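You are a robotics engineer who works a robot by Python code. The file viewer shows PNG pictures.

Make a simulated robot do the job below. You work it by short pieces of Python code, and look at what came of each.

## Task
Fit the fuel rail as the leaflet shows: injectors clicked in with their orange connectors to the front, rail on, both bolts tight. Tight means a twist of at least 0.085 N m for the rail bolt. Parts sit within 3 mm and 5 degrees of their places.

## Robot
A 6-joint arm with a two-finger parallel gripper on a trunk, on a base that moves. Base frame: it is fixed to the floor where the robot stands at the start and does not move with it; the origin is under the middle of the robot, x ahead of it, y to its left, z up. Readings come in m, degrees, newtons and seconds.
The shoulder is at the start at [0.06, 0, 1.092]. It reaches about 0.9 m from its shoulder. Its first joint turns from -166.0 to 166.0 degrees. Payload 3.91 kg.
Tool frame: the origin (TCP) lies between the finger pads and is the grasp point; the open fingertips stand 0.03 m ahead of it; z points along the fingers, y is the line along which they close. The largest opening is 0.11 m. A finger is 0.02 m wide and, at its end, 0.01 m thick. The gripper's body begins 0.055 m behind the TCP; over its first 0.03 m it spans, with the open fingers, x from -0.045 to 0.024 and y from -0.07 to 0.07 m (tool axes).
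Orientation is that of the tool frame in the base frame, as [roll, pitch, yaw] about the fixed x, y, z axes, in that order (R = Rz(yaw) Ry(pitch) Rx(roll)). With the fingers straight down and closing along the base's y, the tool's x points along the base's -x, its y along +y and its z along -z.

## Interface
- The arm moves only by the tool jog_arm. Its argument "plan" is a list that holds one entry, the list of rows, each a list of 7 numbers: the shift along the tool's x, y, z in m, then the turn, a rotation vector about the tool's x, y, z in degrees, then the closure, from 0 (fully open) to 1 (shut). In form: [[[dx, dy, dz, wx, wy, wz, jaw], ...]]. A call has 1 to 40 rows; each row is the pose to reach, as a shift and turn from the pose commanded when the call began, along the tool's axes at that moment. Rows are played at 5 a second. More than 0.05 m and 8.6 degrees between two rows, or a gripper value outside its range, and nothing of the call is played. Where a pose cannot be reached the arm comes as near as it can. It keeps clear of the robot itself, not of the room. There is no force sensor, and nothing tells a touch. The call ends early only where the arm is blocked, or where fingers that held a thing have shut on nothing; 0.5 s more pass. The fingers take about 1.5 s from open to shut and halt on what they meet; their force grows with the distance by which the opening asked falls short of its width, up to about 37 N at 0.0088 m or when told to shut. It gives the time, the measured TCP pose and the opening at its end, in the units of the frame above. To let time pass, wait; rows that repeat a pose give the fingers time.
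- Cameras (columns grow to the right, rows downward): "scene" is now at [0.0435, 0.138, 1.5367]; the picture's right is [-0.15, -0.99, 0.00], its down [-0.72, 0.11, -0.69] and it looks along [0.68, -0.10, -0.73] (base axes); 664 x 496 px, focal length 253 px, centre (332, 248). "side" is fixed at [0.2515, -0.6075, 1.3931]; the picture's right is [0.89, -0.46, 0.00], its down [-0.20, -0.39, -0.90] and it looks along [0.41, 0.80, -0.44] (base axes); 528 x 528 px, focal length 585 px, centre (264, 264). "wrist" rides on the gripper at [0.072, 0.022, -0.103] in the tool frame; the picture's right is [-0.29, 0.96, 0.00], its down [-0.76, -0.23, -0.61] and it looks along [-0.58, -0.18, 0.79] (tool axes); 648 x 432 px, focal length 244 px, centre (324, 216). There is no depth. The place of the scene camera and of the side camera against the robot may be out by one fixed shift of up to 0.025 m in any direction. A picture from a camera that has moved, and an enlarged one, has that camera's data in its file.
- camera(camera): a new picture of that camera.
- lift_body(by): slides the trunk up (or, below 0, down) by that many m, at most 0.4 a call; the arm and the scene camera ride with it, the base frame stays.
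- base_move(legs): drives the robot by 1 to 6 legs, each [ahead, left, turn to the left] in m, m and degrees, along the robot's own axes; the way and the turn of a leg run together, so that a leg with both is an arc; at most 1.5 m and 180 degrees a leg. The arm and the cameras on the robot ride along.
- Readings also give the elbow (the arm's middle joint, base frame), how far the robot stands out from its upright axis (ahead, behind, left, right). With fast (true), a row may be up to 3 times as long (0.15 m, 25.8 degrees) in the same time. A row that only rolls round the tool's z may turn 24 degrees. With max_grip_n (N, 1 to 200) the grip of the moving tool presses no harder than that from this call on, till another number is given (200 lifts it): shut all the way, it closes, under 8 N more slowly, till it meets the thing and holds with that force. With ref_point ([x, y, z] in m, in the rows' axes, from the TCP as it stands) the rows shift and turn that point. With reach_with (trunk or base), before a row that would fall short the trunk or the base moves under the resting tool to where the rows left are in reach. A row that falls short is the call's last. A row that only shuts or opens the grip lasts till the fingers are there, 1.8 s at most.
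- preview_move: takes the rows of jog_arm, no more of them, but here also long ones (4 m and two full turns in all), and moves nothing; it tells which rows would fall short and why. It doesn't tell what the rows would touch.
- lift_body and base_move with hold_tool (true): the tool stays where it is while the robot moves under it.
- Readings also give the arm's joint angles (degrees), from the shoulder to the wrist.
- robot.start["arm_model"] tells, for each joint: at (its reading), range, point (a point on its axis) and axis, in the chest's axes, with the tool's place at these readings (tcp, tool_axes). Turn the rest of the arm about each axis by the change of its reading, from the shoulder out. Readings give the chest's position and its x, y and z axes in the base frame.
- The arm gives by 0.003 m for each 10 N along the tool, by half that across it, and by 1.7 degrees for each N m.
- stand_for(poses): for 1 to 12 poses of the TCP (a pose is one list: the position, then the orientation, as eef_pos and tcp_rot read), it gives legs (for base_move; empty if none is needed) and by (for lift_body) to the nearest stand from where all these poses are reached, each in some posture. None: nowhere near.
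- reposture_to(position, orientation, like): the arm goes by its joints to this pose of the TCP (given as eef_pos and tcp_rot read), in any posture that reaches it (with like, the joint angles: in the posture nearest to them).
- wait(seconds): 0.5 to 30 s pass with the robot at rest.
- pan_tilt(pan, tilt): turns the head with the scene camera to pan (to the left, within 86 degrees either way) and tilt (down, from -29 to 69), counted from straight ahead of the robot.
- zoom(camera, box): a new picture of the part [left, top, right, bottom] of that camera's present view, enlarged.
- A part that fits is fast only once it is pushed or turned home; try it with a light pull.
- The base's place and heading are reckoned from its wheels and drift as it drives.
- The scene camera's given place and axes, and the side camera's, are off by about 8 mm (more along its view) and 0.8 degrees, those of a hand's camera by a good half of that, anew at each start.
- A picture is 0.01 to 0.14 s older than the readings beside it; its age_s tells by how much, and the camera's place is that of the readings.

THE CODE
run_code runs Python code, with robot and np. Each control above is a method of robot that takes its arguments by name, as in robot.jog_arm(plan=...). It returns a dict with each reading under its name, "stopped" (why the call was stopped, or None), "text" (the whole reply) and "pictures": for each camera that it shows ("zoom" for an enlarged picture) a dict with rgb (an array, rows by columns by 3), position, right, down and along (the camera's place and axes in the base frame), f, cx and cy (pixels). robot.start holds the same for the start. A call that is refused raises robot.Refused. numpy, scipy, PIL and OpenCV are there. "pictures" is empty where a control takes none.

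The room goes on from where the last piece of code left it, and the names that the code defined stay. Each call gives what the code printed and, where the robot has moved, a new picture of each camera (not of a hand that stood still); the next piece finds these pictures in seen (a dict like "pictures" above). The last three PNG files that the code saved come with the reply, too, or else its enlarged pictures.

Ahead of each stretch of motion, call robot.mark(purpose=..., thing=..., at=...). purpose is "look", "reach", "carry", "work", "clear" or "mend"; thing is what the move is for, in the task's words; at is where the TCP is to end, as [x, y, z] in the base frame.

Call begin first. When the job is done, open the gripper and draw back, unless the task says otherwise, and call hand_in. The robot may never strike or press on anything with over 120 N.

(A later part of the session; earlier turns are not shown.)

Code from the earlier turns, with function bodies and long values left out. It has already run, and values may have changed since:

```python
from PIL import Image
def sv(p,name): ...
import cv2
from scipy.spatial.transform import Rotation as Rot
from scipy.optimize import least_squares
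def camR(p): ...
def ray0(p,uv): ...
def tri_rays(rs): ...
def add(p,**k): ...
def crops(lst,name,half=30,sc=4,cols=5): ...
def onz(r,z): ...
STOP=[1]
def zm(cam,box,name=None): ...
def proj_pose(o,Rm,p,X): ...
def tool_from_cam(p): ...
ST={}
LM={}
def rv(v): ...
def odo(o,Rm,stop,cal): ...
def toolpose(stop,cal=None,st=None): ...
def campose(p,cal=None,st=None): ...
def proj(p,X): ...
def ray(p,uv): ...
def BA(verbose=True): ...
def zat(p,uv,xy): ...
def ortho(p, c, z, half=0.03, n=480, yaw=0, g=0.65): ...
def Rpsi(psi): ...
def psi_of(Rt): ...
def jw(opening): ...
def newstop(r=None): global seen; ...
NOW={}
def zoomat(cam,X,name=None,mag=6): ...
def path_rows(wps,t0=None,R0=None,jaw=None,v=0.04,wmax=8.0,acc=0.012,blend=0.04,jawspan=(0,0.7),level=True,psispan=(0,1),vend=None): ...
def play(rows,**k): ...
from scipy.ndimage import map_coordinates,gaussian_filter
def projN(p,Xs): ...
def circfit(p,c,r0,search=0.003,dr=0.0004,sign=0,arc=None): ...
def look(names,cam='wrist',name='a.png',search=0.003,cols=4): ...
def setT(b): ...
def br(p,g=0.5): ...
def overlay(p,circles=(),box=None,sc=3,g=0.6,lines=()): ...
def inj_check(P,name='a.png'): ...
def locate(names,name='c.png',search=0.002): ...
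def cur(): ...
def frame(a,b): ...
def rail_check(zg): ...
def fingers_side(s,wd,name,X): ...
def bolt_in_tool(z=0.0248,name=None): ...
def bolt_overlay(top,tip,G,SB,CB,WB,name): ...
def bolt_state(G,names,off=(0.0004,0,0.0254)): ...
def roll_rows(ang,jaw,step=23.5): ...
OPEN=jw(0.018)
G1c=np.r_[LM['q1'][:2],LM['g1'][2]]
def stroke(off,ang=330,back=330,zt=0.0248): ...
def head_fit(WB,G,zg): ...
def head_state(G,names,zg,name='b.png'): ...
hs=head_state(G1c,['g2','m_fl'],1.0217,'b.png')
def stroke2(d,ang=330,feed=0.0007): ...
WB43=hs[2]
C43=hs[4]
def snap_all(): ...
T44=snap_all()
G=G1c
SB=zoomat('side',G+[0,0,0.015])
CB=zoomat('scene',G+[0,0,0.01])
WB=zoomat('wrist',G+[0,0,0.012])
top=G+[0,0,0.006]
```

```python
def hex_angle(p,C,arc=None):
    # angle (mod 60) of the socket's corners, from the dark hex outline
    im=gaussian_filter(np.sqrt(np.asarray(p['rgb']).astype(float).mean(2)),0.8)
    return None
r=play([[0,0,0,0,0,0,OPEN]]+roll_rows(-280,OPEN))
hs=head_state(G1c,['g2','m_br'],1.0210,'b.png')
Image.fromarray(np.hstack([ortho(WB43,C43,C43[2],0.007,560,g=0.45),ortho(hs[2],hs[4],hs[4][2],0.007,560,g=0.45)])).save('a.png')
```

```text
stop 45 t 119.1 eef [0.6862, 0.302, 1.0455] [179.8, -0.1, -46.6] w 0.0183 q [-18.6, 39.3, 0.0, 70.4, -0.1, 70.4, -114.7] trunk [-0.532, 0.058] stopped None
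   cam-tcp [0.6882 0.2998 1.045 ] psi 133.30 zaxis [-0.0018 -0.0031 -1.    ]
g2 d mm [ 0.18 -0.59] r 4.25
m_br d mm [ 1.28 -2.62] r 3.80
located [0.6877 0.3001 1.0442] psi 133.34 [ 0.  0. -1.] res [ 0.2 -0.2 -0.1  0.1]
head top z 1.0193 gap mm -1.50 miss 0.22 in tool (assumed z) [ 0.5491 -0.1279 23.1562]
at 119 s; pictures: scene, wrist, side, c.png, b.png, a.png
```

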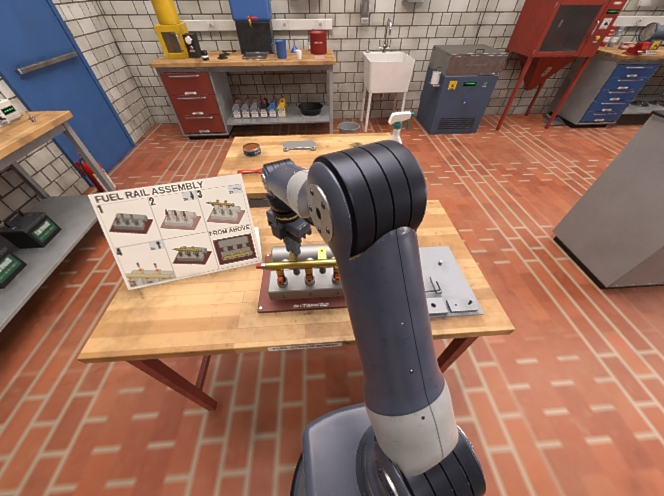

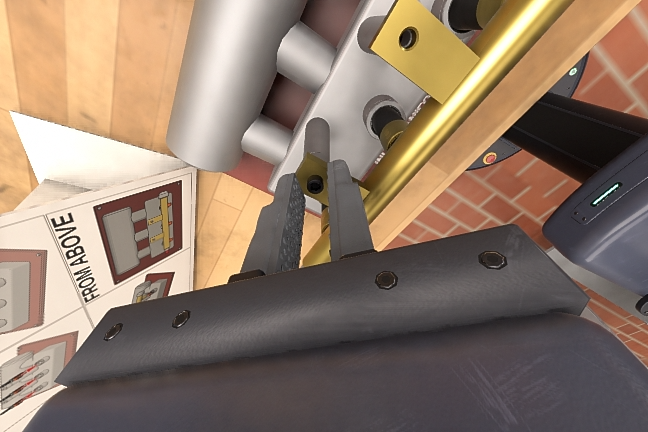

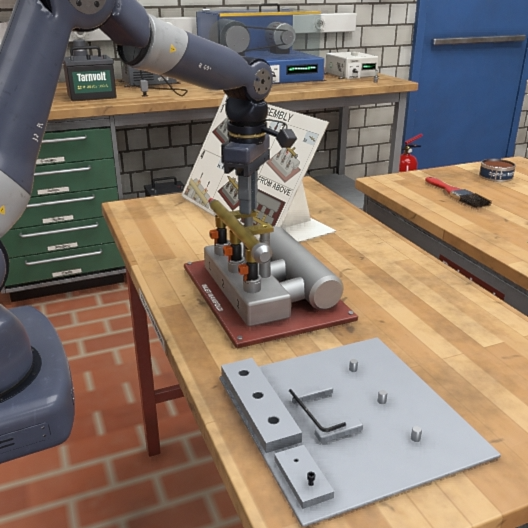

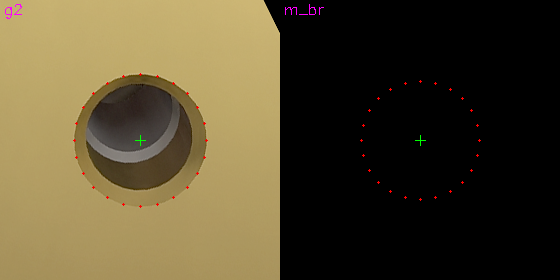

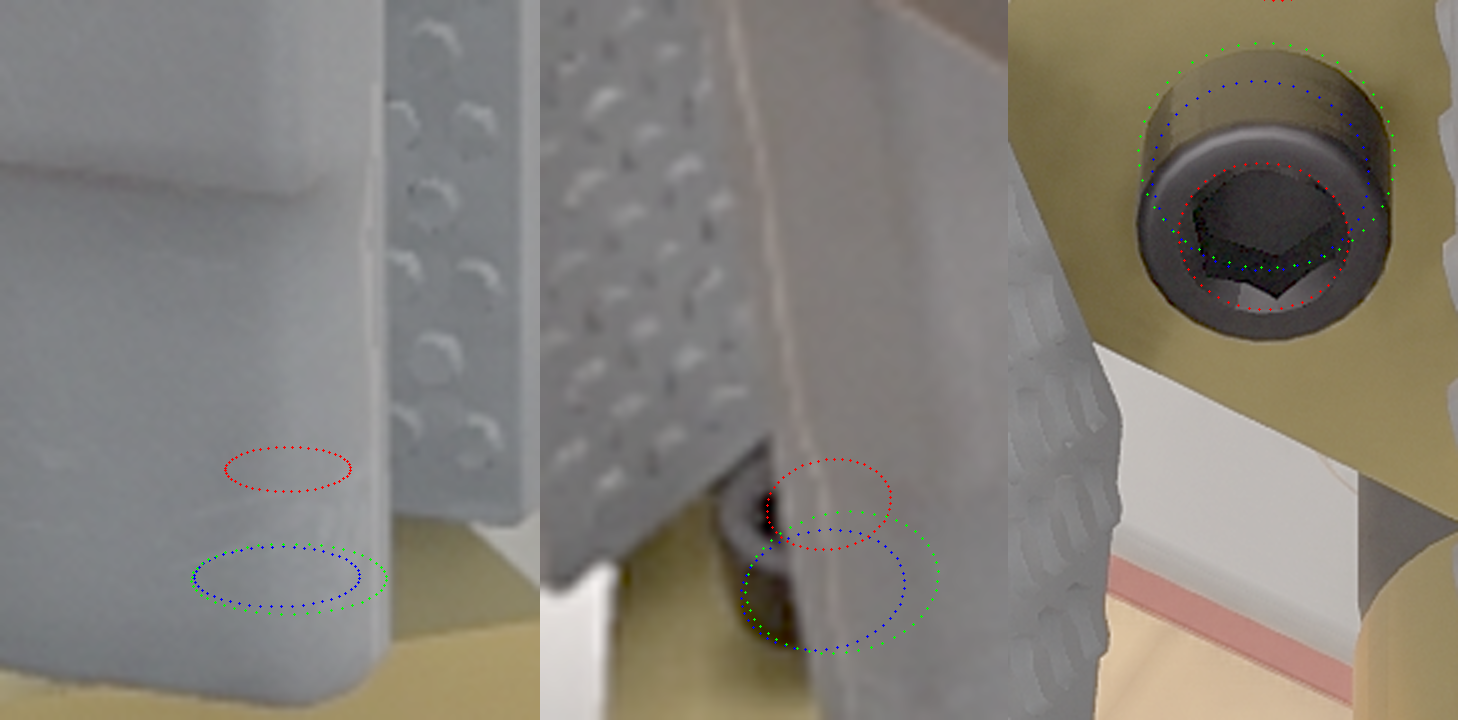

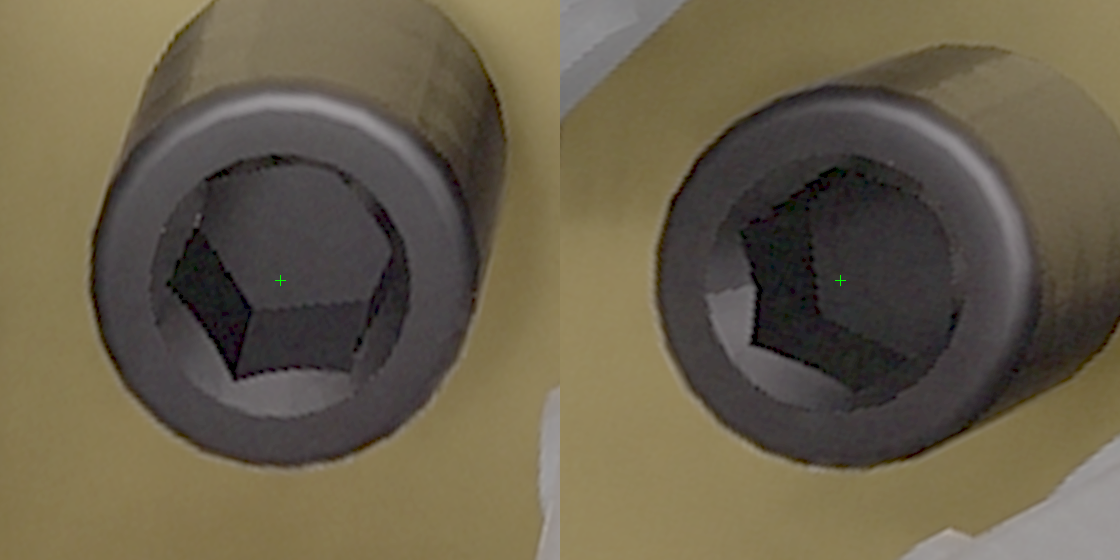

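```python
WB45=hs[2];C45=hs[4]
r=play(stroke2([0,0,-0.0002],ang=280,feed=0.0002),max_grip_n=22)
T46=snap_all()
SB=zoomat('side',G+[0,0,0.015]);CB=zoomat('scene',G+[0,0,0.01]);WB=zoomat('wrist',G+[0,0,0.012])
top=G+[0,0,0.006];bolt_overlay(top,top-[0,0,0.026],G,SB,CB,WB,'a.png')
def tool_ortho(p,n=560,z=0.0247):
    t,Rt=toolpose(p['stop']);X=t+Rt@[0,0,z];return ortho(p,X,X[2],0.007,n,yaw=psi_of(Rt)+180,g=0.42)
Image.fromarray(np.hstack([tool_ortho(WB45),tool_ortho(T46['c'])])).save('b.png')
```

```text
stop 46 t 123.2 eef [0.686, 0.3021, 1.0457] [179.9, 0.3, 33.3] w 0.009 q [-18.7, 39.3, 0.0, 70.3, -0.3, 70.5, 165.5] trunk [-0.532, 0.058] stopped None
   cam-tcp [0.689  0.3011 1.0447] psi -146.75 zaxis [-0.0012 -0.0059 -1.    ]
at 123 s; pictures: scene, wrist, side, a.png, b.png
```

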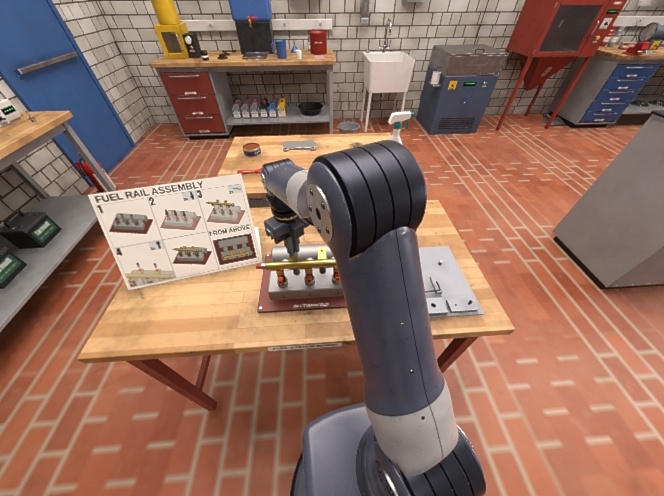

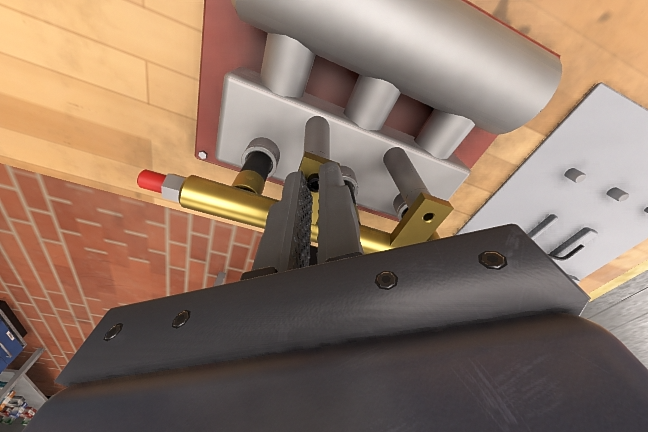

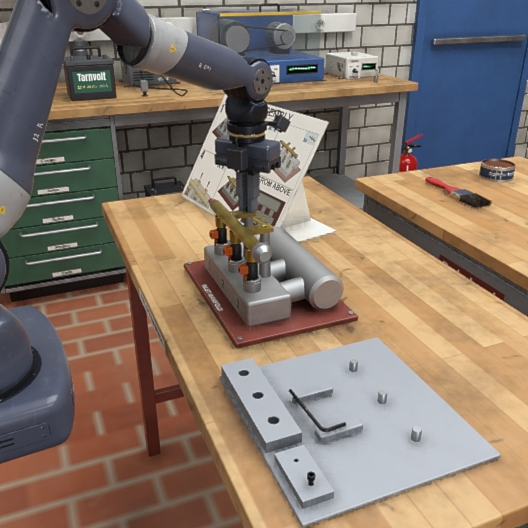

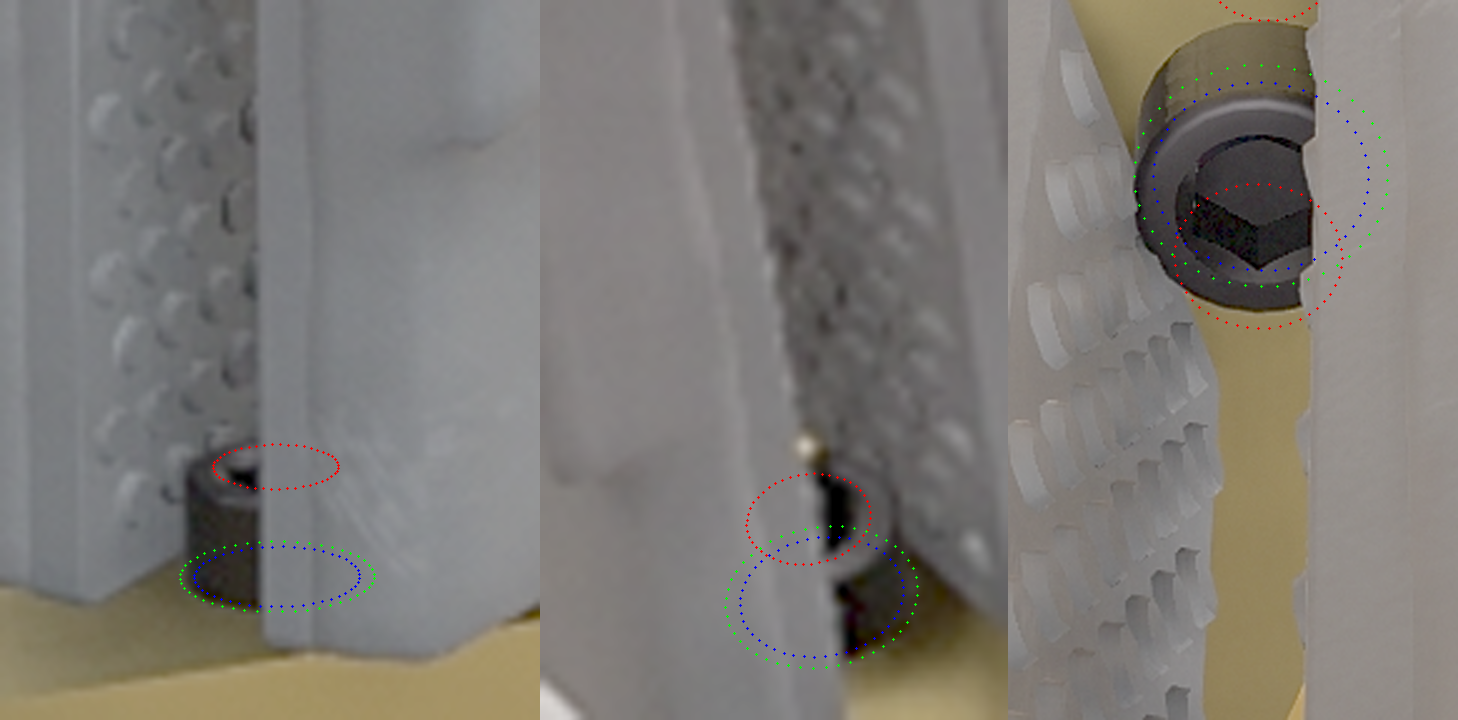

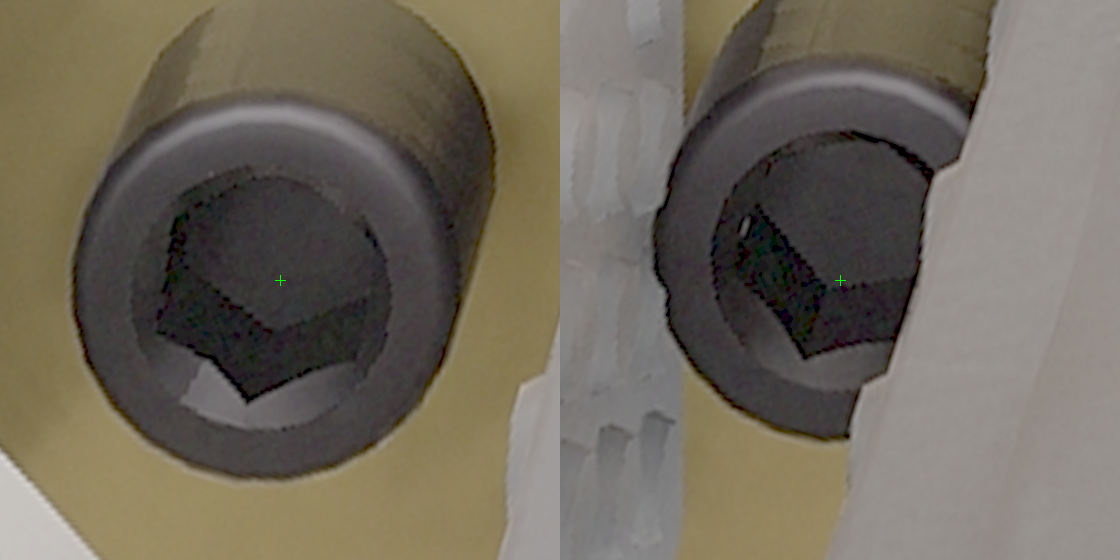

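```python
Image.fromarray(np.vstack([np.hstack([br(T44['a'],0.8),br(T44['b'],0.8)]),np.hstack([br(T46['a'],0.8),br(T46['b'],0.8)])])).save('a.png')
def gray(p):
    g=cv2.cvtColor(np.asarray(p['rgb']).astype(np.uint8),cv2.COLOR_RGB2GRAY).astype(np.float32)
    g=cv2.GaussianBlur(g,(0,0),0.9);return np.clip((g/g.mean())*110,0,255).astype(np.uint8)
def tracks(pa,pb,poly,z,win=15,n=60):
    a=gray(pa);b=gray(pb);m=np.zeros_like(a);cv2.fillPoly(m,[np.int32(poly)],255)
    p0=cv2.goodFeaturesToTrack(a,n,0.08,6,mask=m,blockSize=7)
    if p0 is None: return []
    p1,st,er=cv2.calcOpticalFlowPyrLK(a,b,p0,None,winSize=(win,win),maxLevel=2,criteria=(3,50,0.001))
    return [(pb,onz(ray(pa,u[0]),z),v[0]) for u,v,s in zip(p0,p1,st) if s]
def relpose(TA,TB,regions):
    tr=[]
    for k,poly,z in regions: tr+=tracks(TA[k],TB[k],poly,z,15 if k=='full' else 41)
    sa=TA['full']['stop'];t,Rt=toolpose(sa);o,Rm=campose(TA['full'])
    def f(x):
        Q=rv(x[3:]);return np.concatenate([proj_pose(t+x[:3]+Q@(o-t),Q@Rm,p,X)-uv for p,X,uv in tr])
    s=least_squares(f,np.zeros(6),x_scale=0.001,loss='cauchy',f_scale=0.1)
    sg=1.48*np.median(np.abs(s.fun));sd=sg*np.sqrt(np.diag(np.linalg.inv(s.jac.T@s.jac)))
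    print(len(tr),'pts, px',round(sg,3),'dt mm',s.x[:3]*1000,'drot deg',np.degrees(s.x[3:]),'+-',np.degrees(sd[5]).round(3),'=> N m %.3f'%(np.degrees(s.x[5])/1.7))
REG=[('full',[(8,110),(130,195),(235,255),(90,305),(40,345),(8,325)],0.0),('full',[(600,75),(640,110),(640,230),(580,275),(540,225),(480,215)],0.872),
     ('full',[(130,160),(300,205),(260,235),(130,200)],1.01),('full',[(395,235),(420,188),(460,205),(435,235)],1.015),('full',[(190,20),(240,20),(235,170),(190,170)],0.876),
     ('a',[(270,160),(370,160),(370,270),(270,270)],0.876),('b',[(100,50),(630,50),(630,420),(100,420)],0.877)]
relpose(T44,T46,REG)
```

```text
104 pts, px 0.068 dt mm [-0.1576 -0.006   0.0853] drot deg [-0.3837  0.1126  0.1696] +- 0.001 => N m 0.100
at 123 s; pictures: a.png
```

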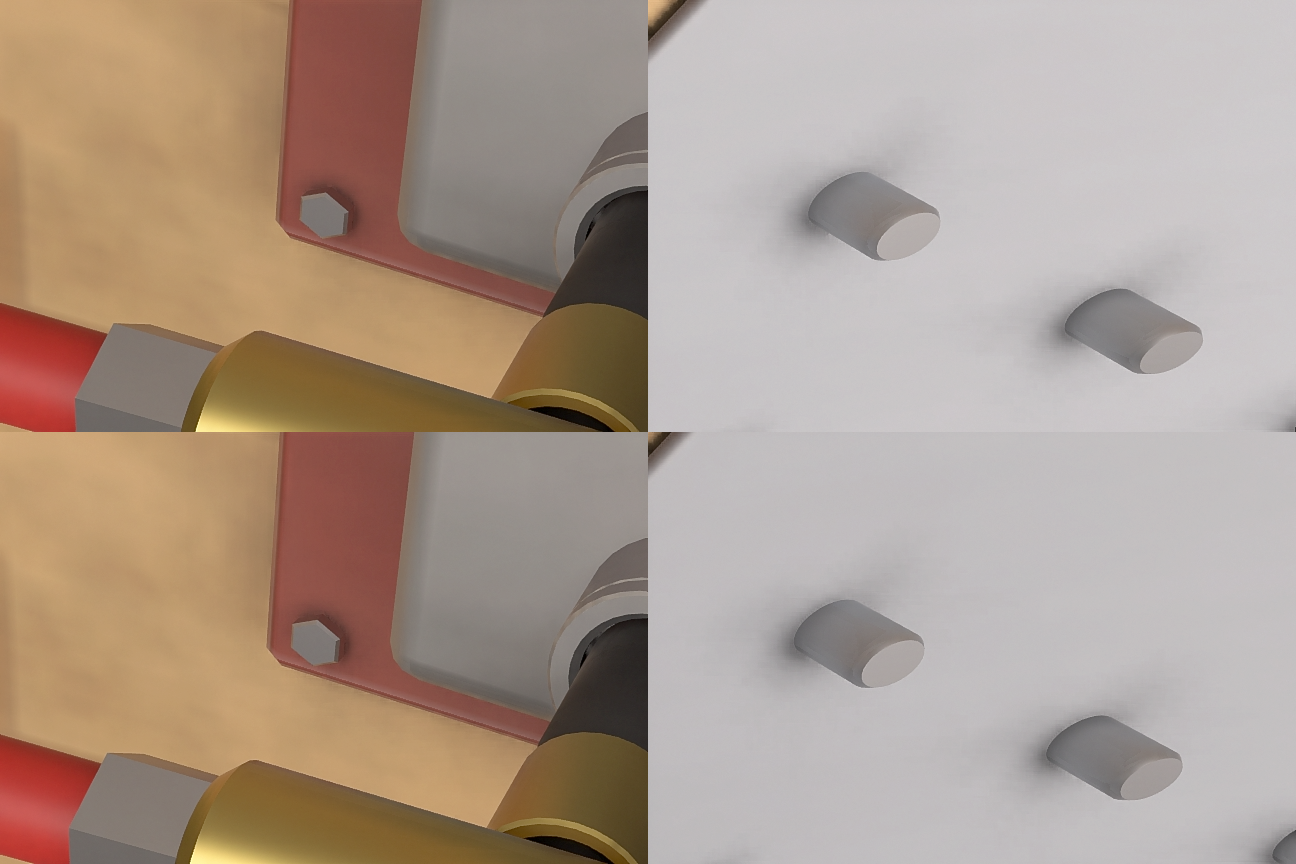

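```python
r=play([[0,0,0,0,0,0,OPEN]]+roll_rows(-50,OPEN,step=18),max_grip_n=200)
hs=head_state(G1c,['g2','m_fl'],1.0206,'b.png');WB47=hs[2];C47=hs[4]
r=play(stroke2([hs[3][0]*0.5,hs[3][1]*0.5,0],ang=50,feed=0.0),max_grip_n=200)
T48=snap_all()
relpose(T44,T48,REG)
def world_ortho(p,n=500,z=0.0247):
    t,Rt=toolpose(p['stop']);X=t+Rt@[0,0,z];return ortho(p,X,X[2],0.007,n,g=0.42)
Image.fromarray(np.hstack([world_ortho(T46['c']),world_ortho(WB47),world_ortho(T48['c'])])).save('a.png')
```

```text
stop 47 t 125.0 eef [0.6865, 0.3025, 1.046] [179.8, 0.3, 83.1] w 0.0179 q [-18.7, 39.3, 0.0, 70.3, -0.2, 70.4, 115.7] trunk [-0.532, 0.058] stopped None
   cam-tcp [0.6896 0.303  1.0453] psi -96.99 zaxis [-0.     -0.0033 -1.    ]
g2 d mm [ 1.99 -3.9 ] r 4.26
m_fl d mm [1.77 1.78] r 4.01
located [0.6864 0.3024 1.0414] psi -96.92 [ 0.  0. -1.] res [-0.3 -0.4  0.1  0.4]
head top z 1.0145 gap mm -6.34 miss 0.10 in tool (assumed z) [ 2.2704  2.7277 20.7872]
stop 48 t 126.9 eef [0.6889, 0.3029, 1.0465] [179.9, 0.3, 33.2] w 0.0088 q [-18.7, 39.7, 0.0, 69.6, -0.2, 70.9, 165.6] trunk [-0.532, 0.058] stopped None
   cam-tcp [0.6899 0.3021 1.0453] psi -146.86 zaxis [-0.0038 -0.0041 -1.    ]
104 pts, px 0.077 dt mm [1.9016 1.3479 0.0916] drot deg [-0.3301  0.135   0.2066] +- 0.001 => N m 0.122
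at 127 s; pictures: scene, wrist, side, c.png, b.png, a.png
```

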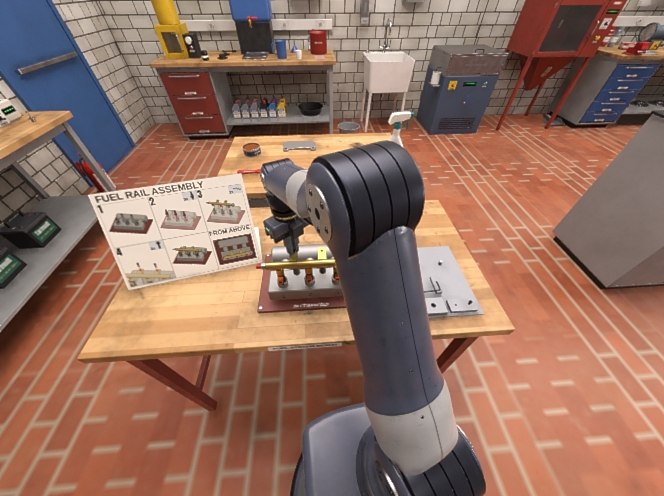

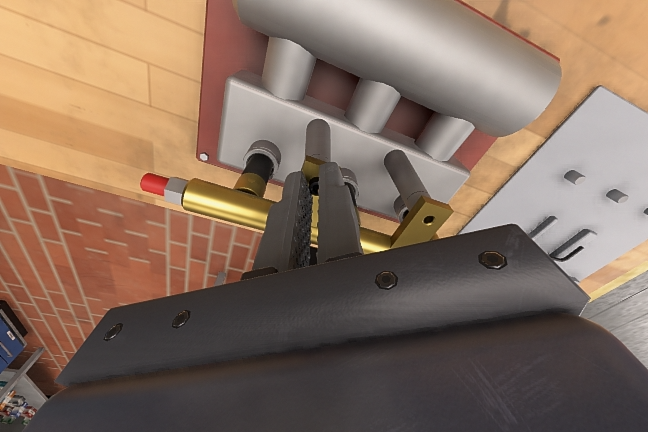

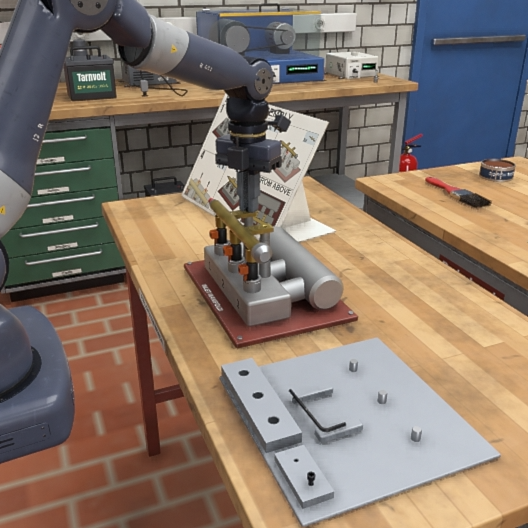

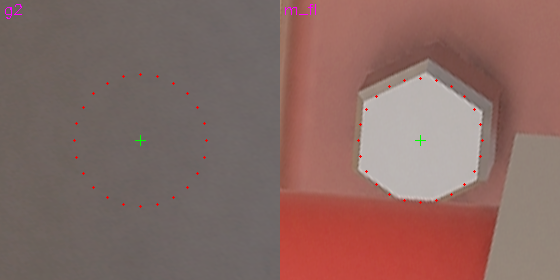

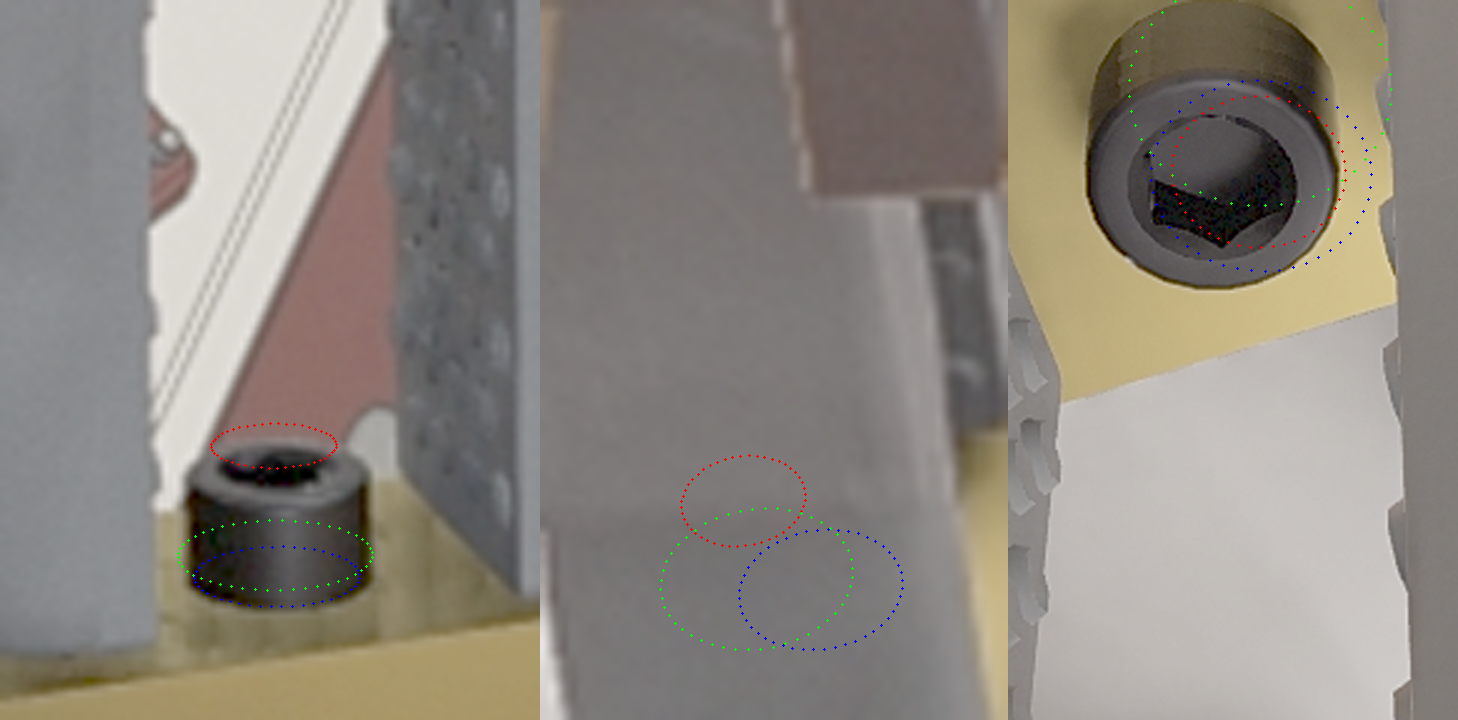

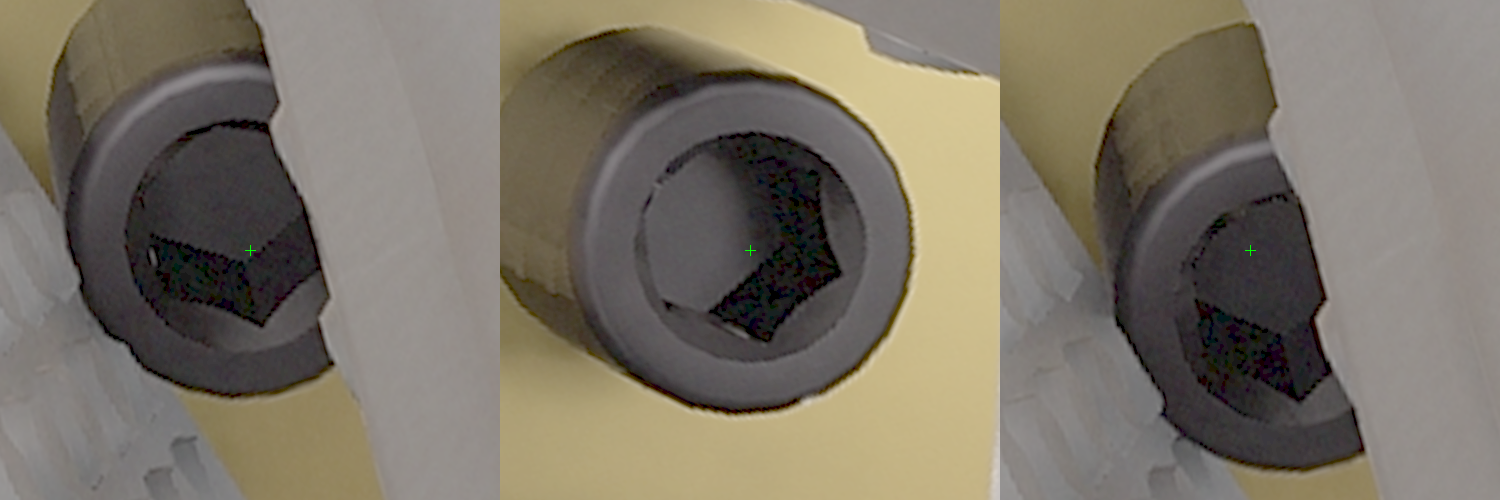

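```python
ST.pop(47,None)
r=play([[0,0,-d,0,0,0,1.0] for d in (0.002,0.005,0.0075)],max_grip_n=20)
T49=snap_all()
relpose(T48,T49,REG)
SB=zoomat('side',G+[0,0,0.015]);CB=zoomat('scene',G+[0,0,0.01]);WB=zoomat('wrist',G+[0,0,0.012])
top=G+[0,0,0.006];bolt_overlay(top,top-[0,0,0.026],G,SB,CB,WB,'a.png')
```

```text
stop 49 t 128.2 eef [0.6879, 0.3017, 1.0545] [179.6, -0.1, 33.1] w 0.0001 q [-18.8, 38.9, 0.0, 69.4, -0.3, 71.5, 165.8] trunk [-0.532, 0.058] stopped stopped in row 3: the held thing left the tool; the commanded pose is now the measured one
   cam-tcp [0.6906 0.3014 1.0531] psi -146.96 zaxis [ 0.0032 -0.0045 -1.    ]
t: 128.2
eef_pos: [0.6879, 0.3017, 1.0545]
tcp_rot: [179.6, -0.1, 33.1]
width: 0.0001
joint angles: [-18.8, 38.9, 0.0, 69.4, -0.3, 71.5, 165.8]
elbow: [0.3963, 0.2028, 1.3929]
joints allow a turn about the tool's z of: [0.0, -330.0]
trunk travel left (down, up): [-0.532, 0.058]
robot x, y, heading: [0.1411, 0.137, 0.2]
stands out: [0.645, 0.296, 0.296, 0.296]
chest position: [0.1395, 0.1372, 1.0908]
chest axes: [[1.0, -0.0004, -0.0009], [0.0004, 1.0, -0.0009], [0.0009, 0.0009, 1.0]]
head pan, tilt: [-8.4, 46.7]
stopped in row 3: the held thing left the tool; the commanded pose is now the measured one
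106 pts, px 0.126 dt mm [ 0.1212 -0.5043  8.3992] drot deg [-0.037  -0.3563 -0.2506] +- 0.003 => N m -0.147
at 128 s; pictures: scene, wrist, side, a.png
```

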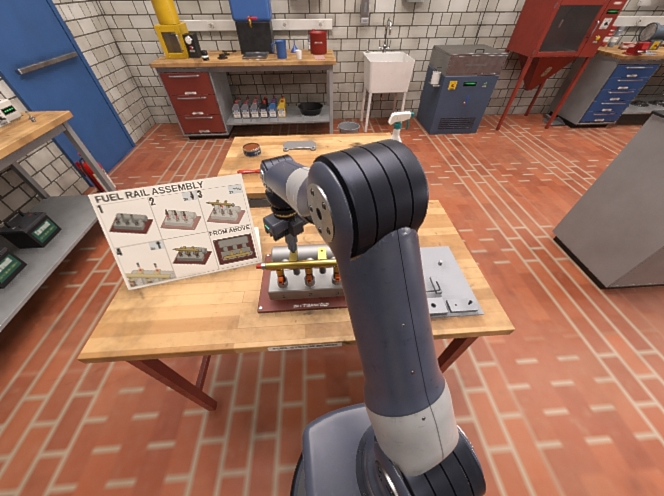

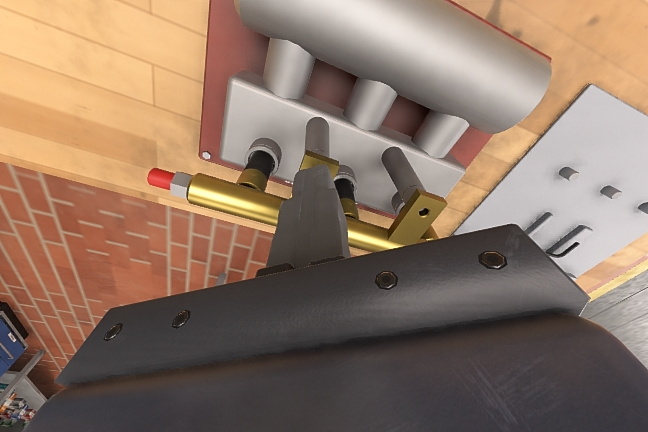

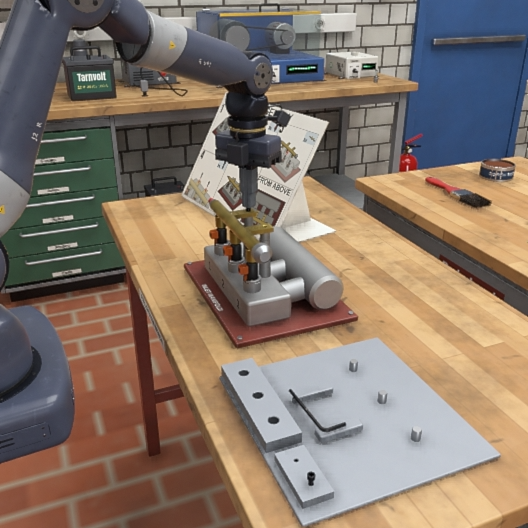

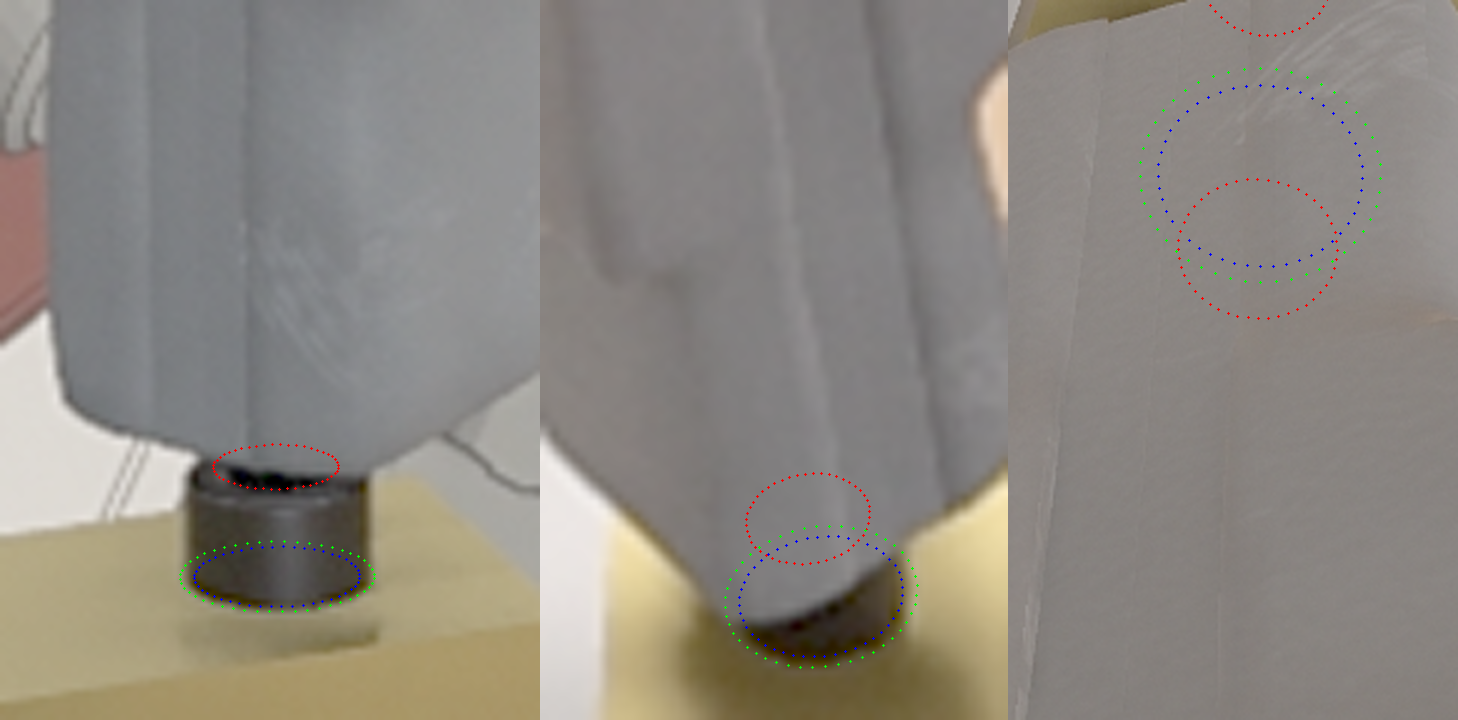

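```python
def unwrap_rows(rows):
    prev=np.zeros(3)
    for q in rows:
        v=np.array(q[3:6]);n=np.linalg.norm(v)
        if n>1e-6:
            alt=v*(1-360/n)
            if np.linalg.norm(alt-prev)<np.linalg.norm(v-prev): v=alt
        q[3:6]=[float(a) for a in v];prev=v
    return rows
t=np.array([0.6898,0.3017,1.0542]);psi0=-146.96;Rv=Rpsi(psi0)
g=LM['b2']+[0,0,0.025]
rows=path_rows([[t[0],t[1],1.07],[t[0],t[1],1.105],[0.61,0.05,1.09],[g[0],g[1],1.0],[g[0],g[1],0.934,85.3]],t0=t,R0=Rv,blend=[0.001,0.03,0.08,0.04],acc=0.01,wmax=15,psispan=(0.08,0.92),jaw=jw(0.024),jawspan=(0.03,0.3))
zax=np.array([0.004,-0.0047,-1]);zax/=np.linalg.norm(zax);tv=np.cross([0,0,-1],zax);R0=rv(tv)@Rv
for i,q in enumerate(rows):
    Rk=rv(tv*max(0,1-(i+1)/2))@Rv@rv(np.radians(q[3:6]))
    q[:6]=[float(a) for a in np.r_[R0.T@Rv@q[:3],np.degrees(Rot.from_matrix(R0.T@Rk).as_rotvec())]]
rows=unwrap_rows(rows)
print(len(rows),robot.preview_move(plan=[rows])['text'])
robot.mark(purpose='reach',thing='rail bolt 2',at=[float(a) for a in g])
r=play(rows,max_grip_n=200)
L50=locate(['b2'],search=0.004)
SB=zoomat('side',LM['b2']);fingers_side(SB,r['width'],'a.png',LM['b2']+[0,0,0.0])
CR=zoomat('scene',LM['p2']+[0.0,0,0.05],'b.png')
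```

```text
22 every row is in reach
Traceback (most recent call last):
  File "code63", line 21, in <module>
    r=play(rows,max_grip_n=200)
  File "code15", line 57, in play
    r=robot.jog_arm(plan=[rows],**k); JAW[0]=rows[-1][6]; newstop(r)
Refused: row 4 steps farther than a row can; nothing moved
at 128 s; pictures: scene, wrist, side
```

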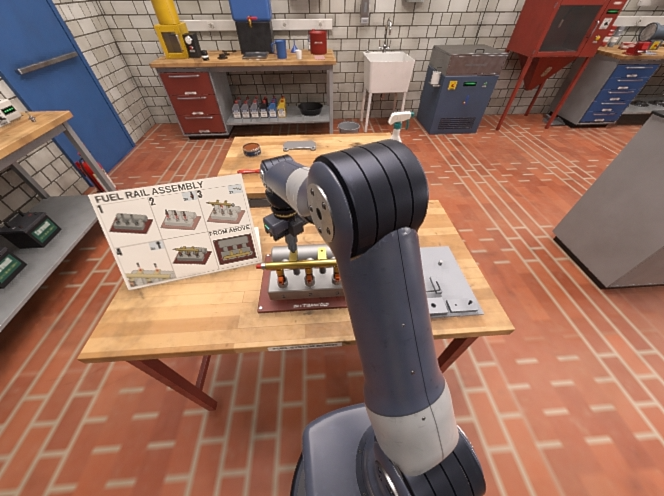

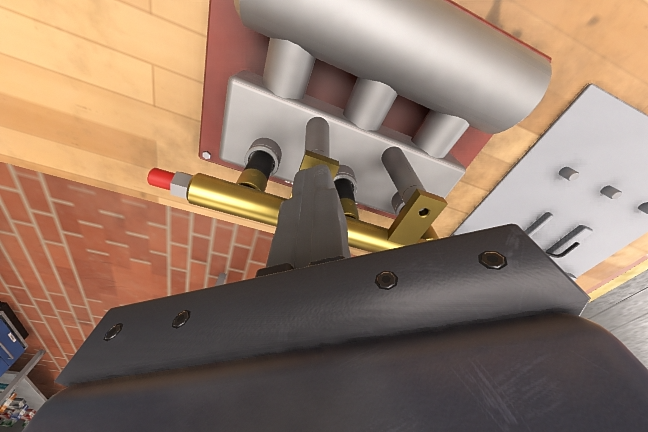

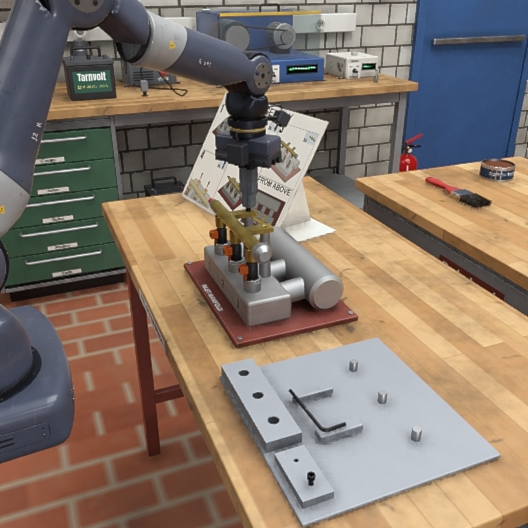

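```python
rows=path_rows([[t[0],t[1],1.07],[t[0],t[1],1.105],[0.61,0.05,1.09],[g[0],g[1],1.0],[g[0],g[1],0.934,25]],t0=t,R0=Rv,blend=[0.001,0.03,0.08,0.04],acc=0.01,wmax=8.4,psispan=(0.03,0.97),jaw=jw(0.024),jawspan=(0.03,0.3))
for i,q in enumerate(rows):
    Rk=rv(tv*max(0,1-(i+1)/3))@Rv@rv(np.radians(q[3:6]))
    q[:6]=[float(a) for a in np.r_[R0.T@Rv@q[:3],np.degrees(Rot.from_matrix(R0.T@Rk).as_rotvec())]]
rows=unwrap_rows(rows)
print(len(rows))
robot.mark(purpose='reach',thing='rail bolt 2',at=[float(a) for a in g])
r=play(rows,max_grip_n=200)
L50=locate(['b2'],search=0.004)
SB=zoomat('side',LM['b2']);fingers_side(SB,r['width'],'a.png',LM['b2']+[0,0,0.0])
CR=zoomat('scene',LM['p2']+[0.0,0,0.05],'b.png')
```

```text
25
stop 50 t 134.3 eef [0.5266, -0.197, 0.9336] [179.9, 0.1, -154.9] w 0.0233 q [45.6, 43.4, 0.0, 86.4, 0.1, 50.2, -70.8] trunk [-0.532, 0.058] stopped None
   cam-tcp [ 0.5271 -0.1986  0.9328] psi 25.05 zaxis [ 0.0012  0.001  -1.    ]
b2 d mm [ 0.14 -0.51] r 3.25
located [ 0.527  -0.1981  0.9328] psi 25.05 [ 0.  0. -1.] res [ 0.2 -0. ]
at 134 s; pictures: scene, wrist, side, c.png, a.png, b.png
```

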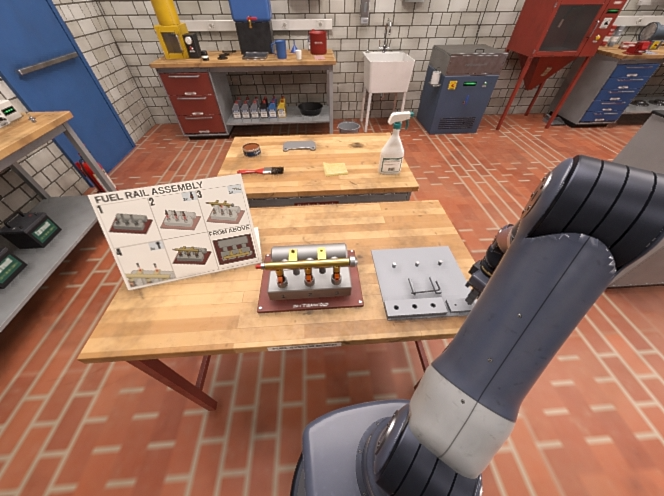

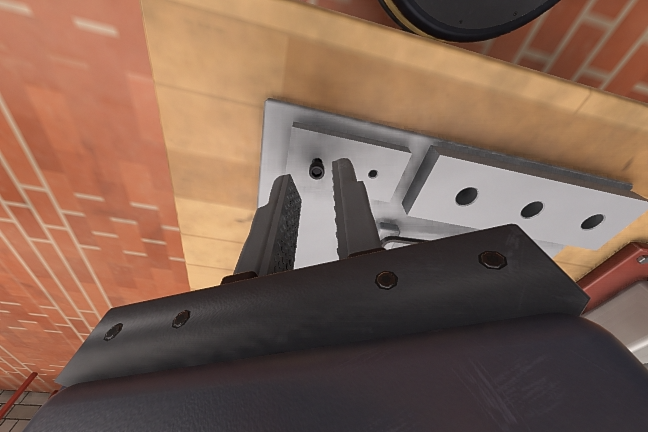

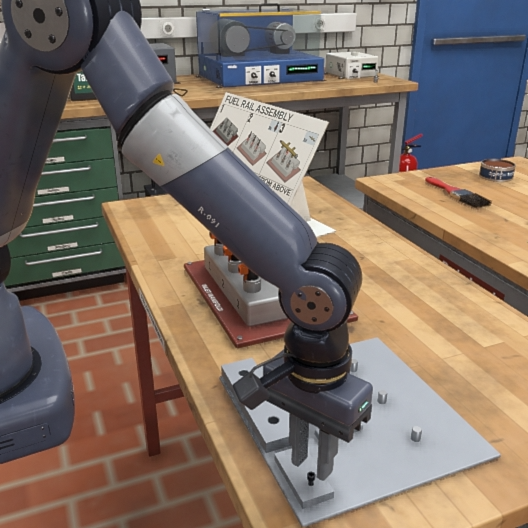

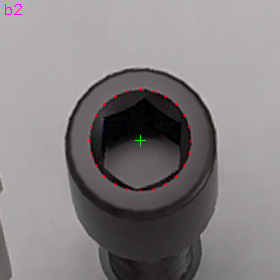

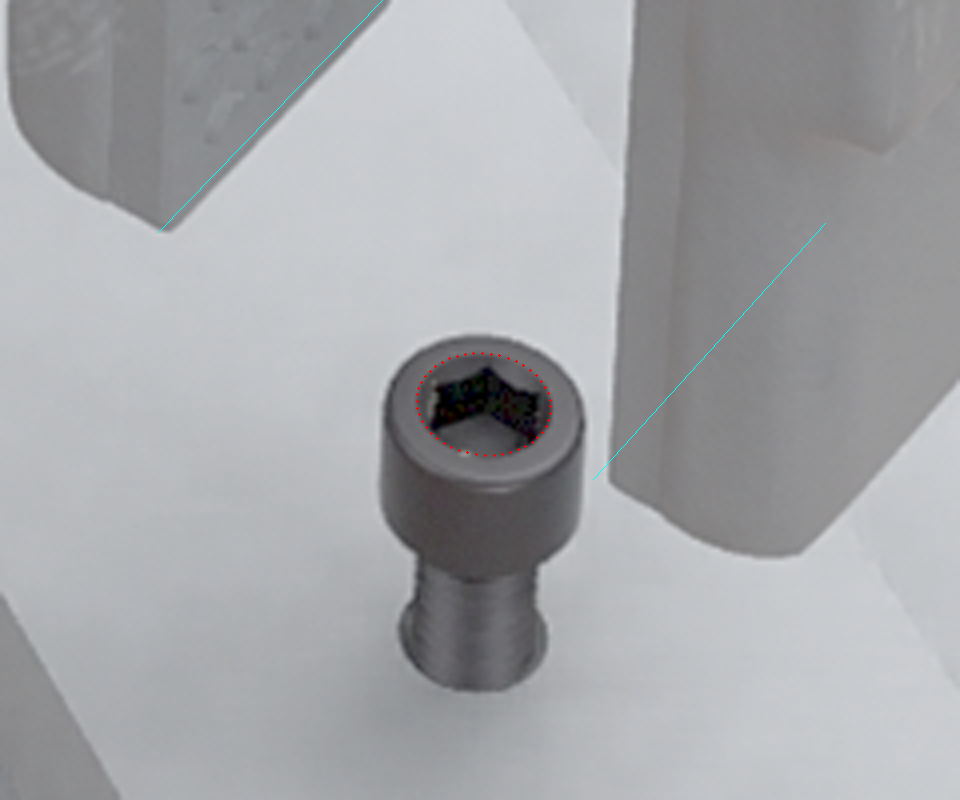

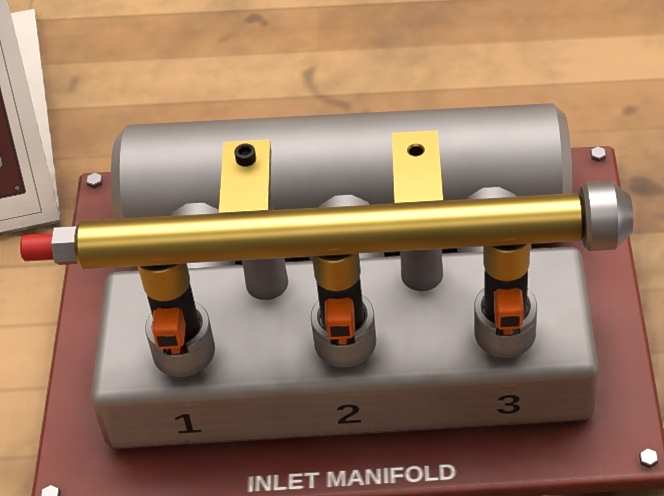

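```python
t,Rt=cur();t=t+[0.0005,0.0001,-0.0006]
rows=path_rows([[g[0],g[1],0.926],[*g,25.05]],t0=t,R0=Rt,acc=0.004,blend=0.004,jaw=jw(0.015),jawspan=(0.3,1))
rows.append(rows[-1][:6]+[1.0])
r=play(rows)
assert 0.007<r['width']<0.0105
WG2=zm('wrist',[262,145,370,217]);Image.fromarray(br(WG2)).save('b.png')
robot.mark(purpose='carry',thing='rail bolt 2',at=[0.6815,0.2211,1.05])
t=g.copy();Rt=cur()[1];P=LM['g2']
rows=path_rows([[t[0],t[1],0.94],[t[0],t[1],1.02],[0.60,0.0,1.11],[P[0],P[1],1.11],[P[0],P[1],1.074,173]],t0=t,R0=Rt,blend=[0.001,0.06,0.08,0.035],psispan=(0.05,0.98),acc=0.008,wmax=8.4)
print(len(rows),robot.preview_move(plan=[rows])['text'])
r=play(rows)
L52=locate(['g2','m_fl','m_fr'],search=0.004)
G=LM['g2']
SB=zoomat('side',G+[0,0,0.017]);CB=zoomat('scene',G+[0,0,0.012]);WB=zoomat('wrist',G+[0,0,0.017])
t,Rt=toolpose(STOP[0]);top=t+Rt@[0.0,0,0.025];tip=t+Rt@[0.0,0,0.051]
bolt_overlay(top,tip,G,SB,CB,WB,'a.png');print('tip-hole',(tip-G)*1000)
```

```text
stop 51 t 135.8 eef [0.5263, -0.1961, 0.918] [179.8, 0.0, -154.9] w 0.0089 q [45.6, 45.2, 0.0, 86.8, 0.1, 48.1, -70.7] trunk [-0.532, 0.058] stopped None
   cam-tcp [ 0.5265 -0.1959  0.9165] psi 25.08 zaxis [-0.002   0.0047 -1.    ]
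23 every row is in reach
stop 52 t 141.4 eef [0.6808, 0.2213, 1.0736] [-180.0, 0.0, -7.2] w 0.0089 q [-9.9, 33.6, 0.0, 74.2, 0.1, 72.1, -162.9] trunk [-0.532, 0.058] stopped None
   cam-tcp [0.6828 0.2192 1.076 ] psi 172.69 zaxis [ 0.0013  0.001  -1.    ]
g2 d mm [ 0.5  -1.63] r 4.37
m_fl d mm [-3.84  3.62] r 3.80
m_fr d mm [ 0.98 -1.78] r 4.43
located [0.6812 0.2221 1.0733] psi 172.16 [ 0.  0. -1.] res [-0.1  1.1  0.4 -2.4 -0.5  0.3]
tip-hole [-0.4429  0.1819  7.5667]
at 141 s; pictures: scene, wrist, side, b.png, c.png, a.png
```

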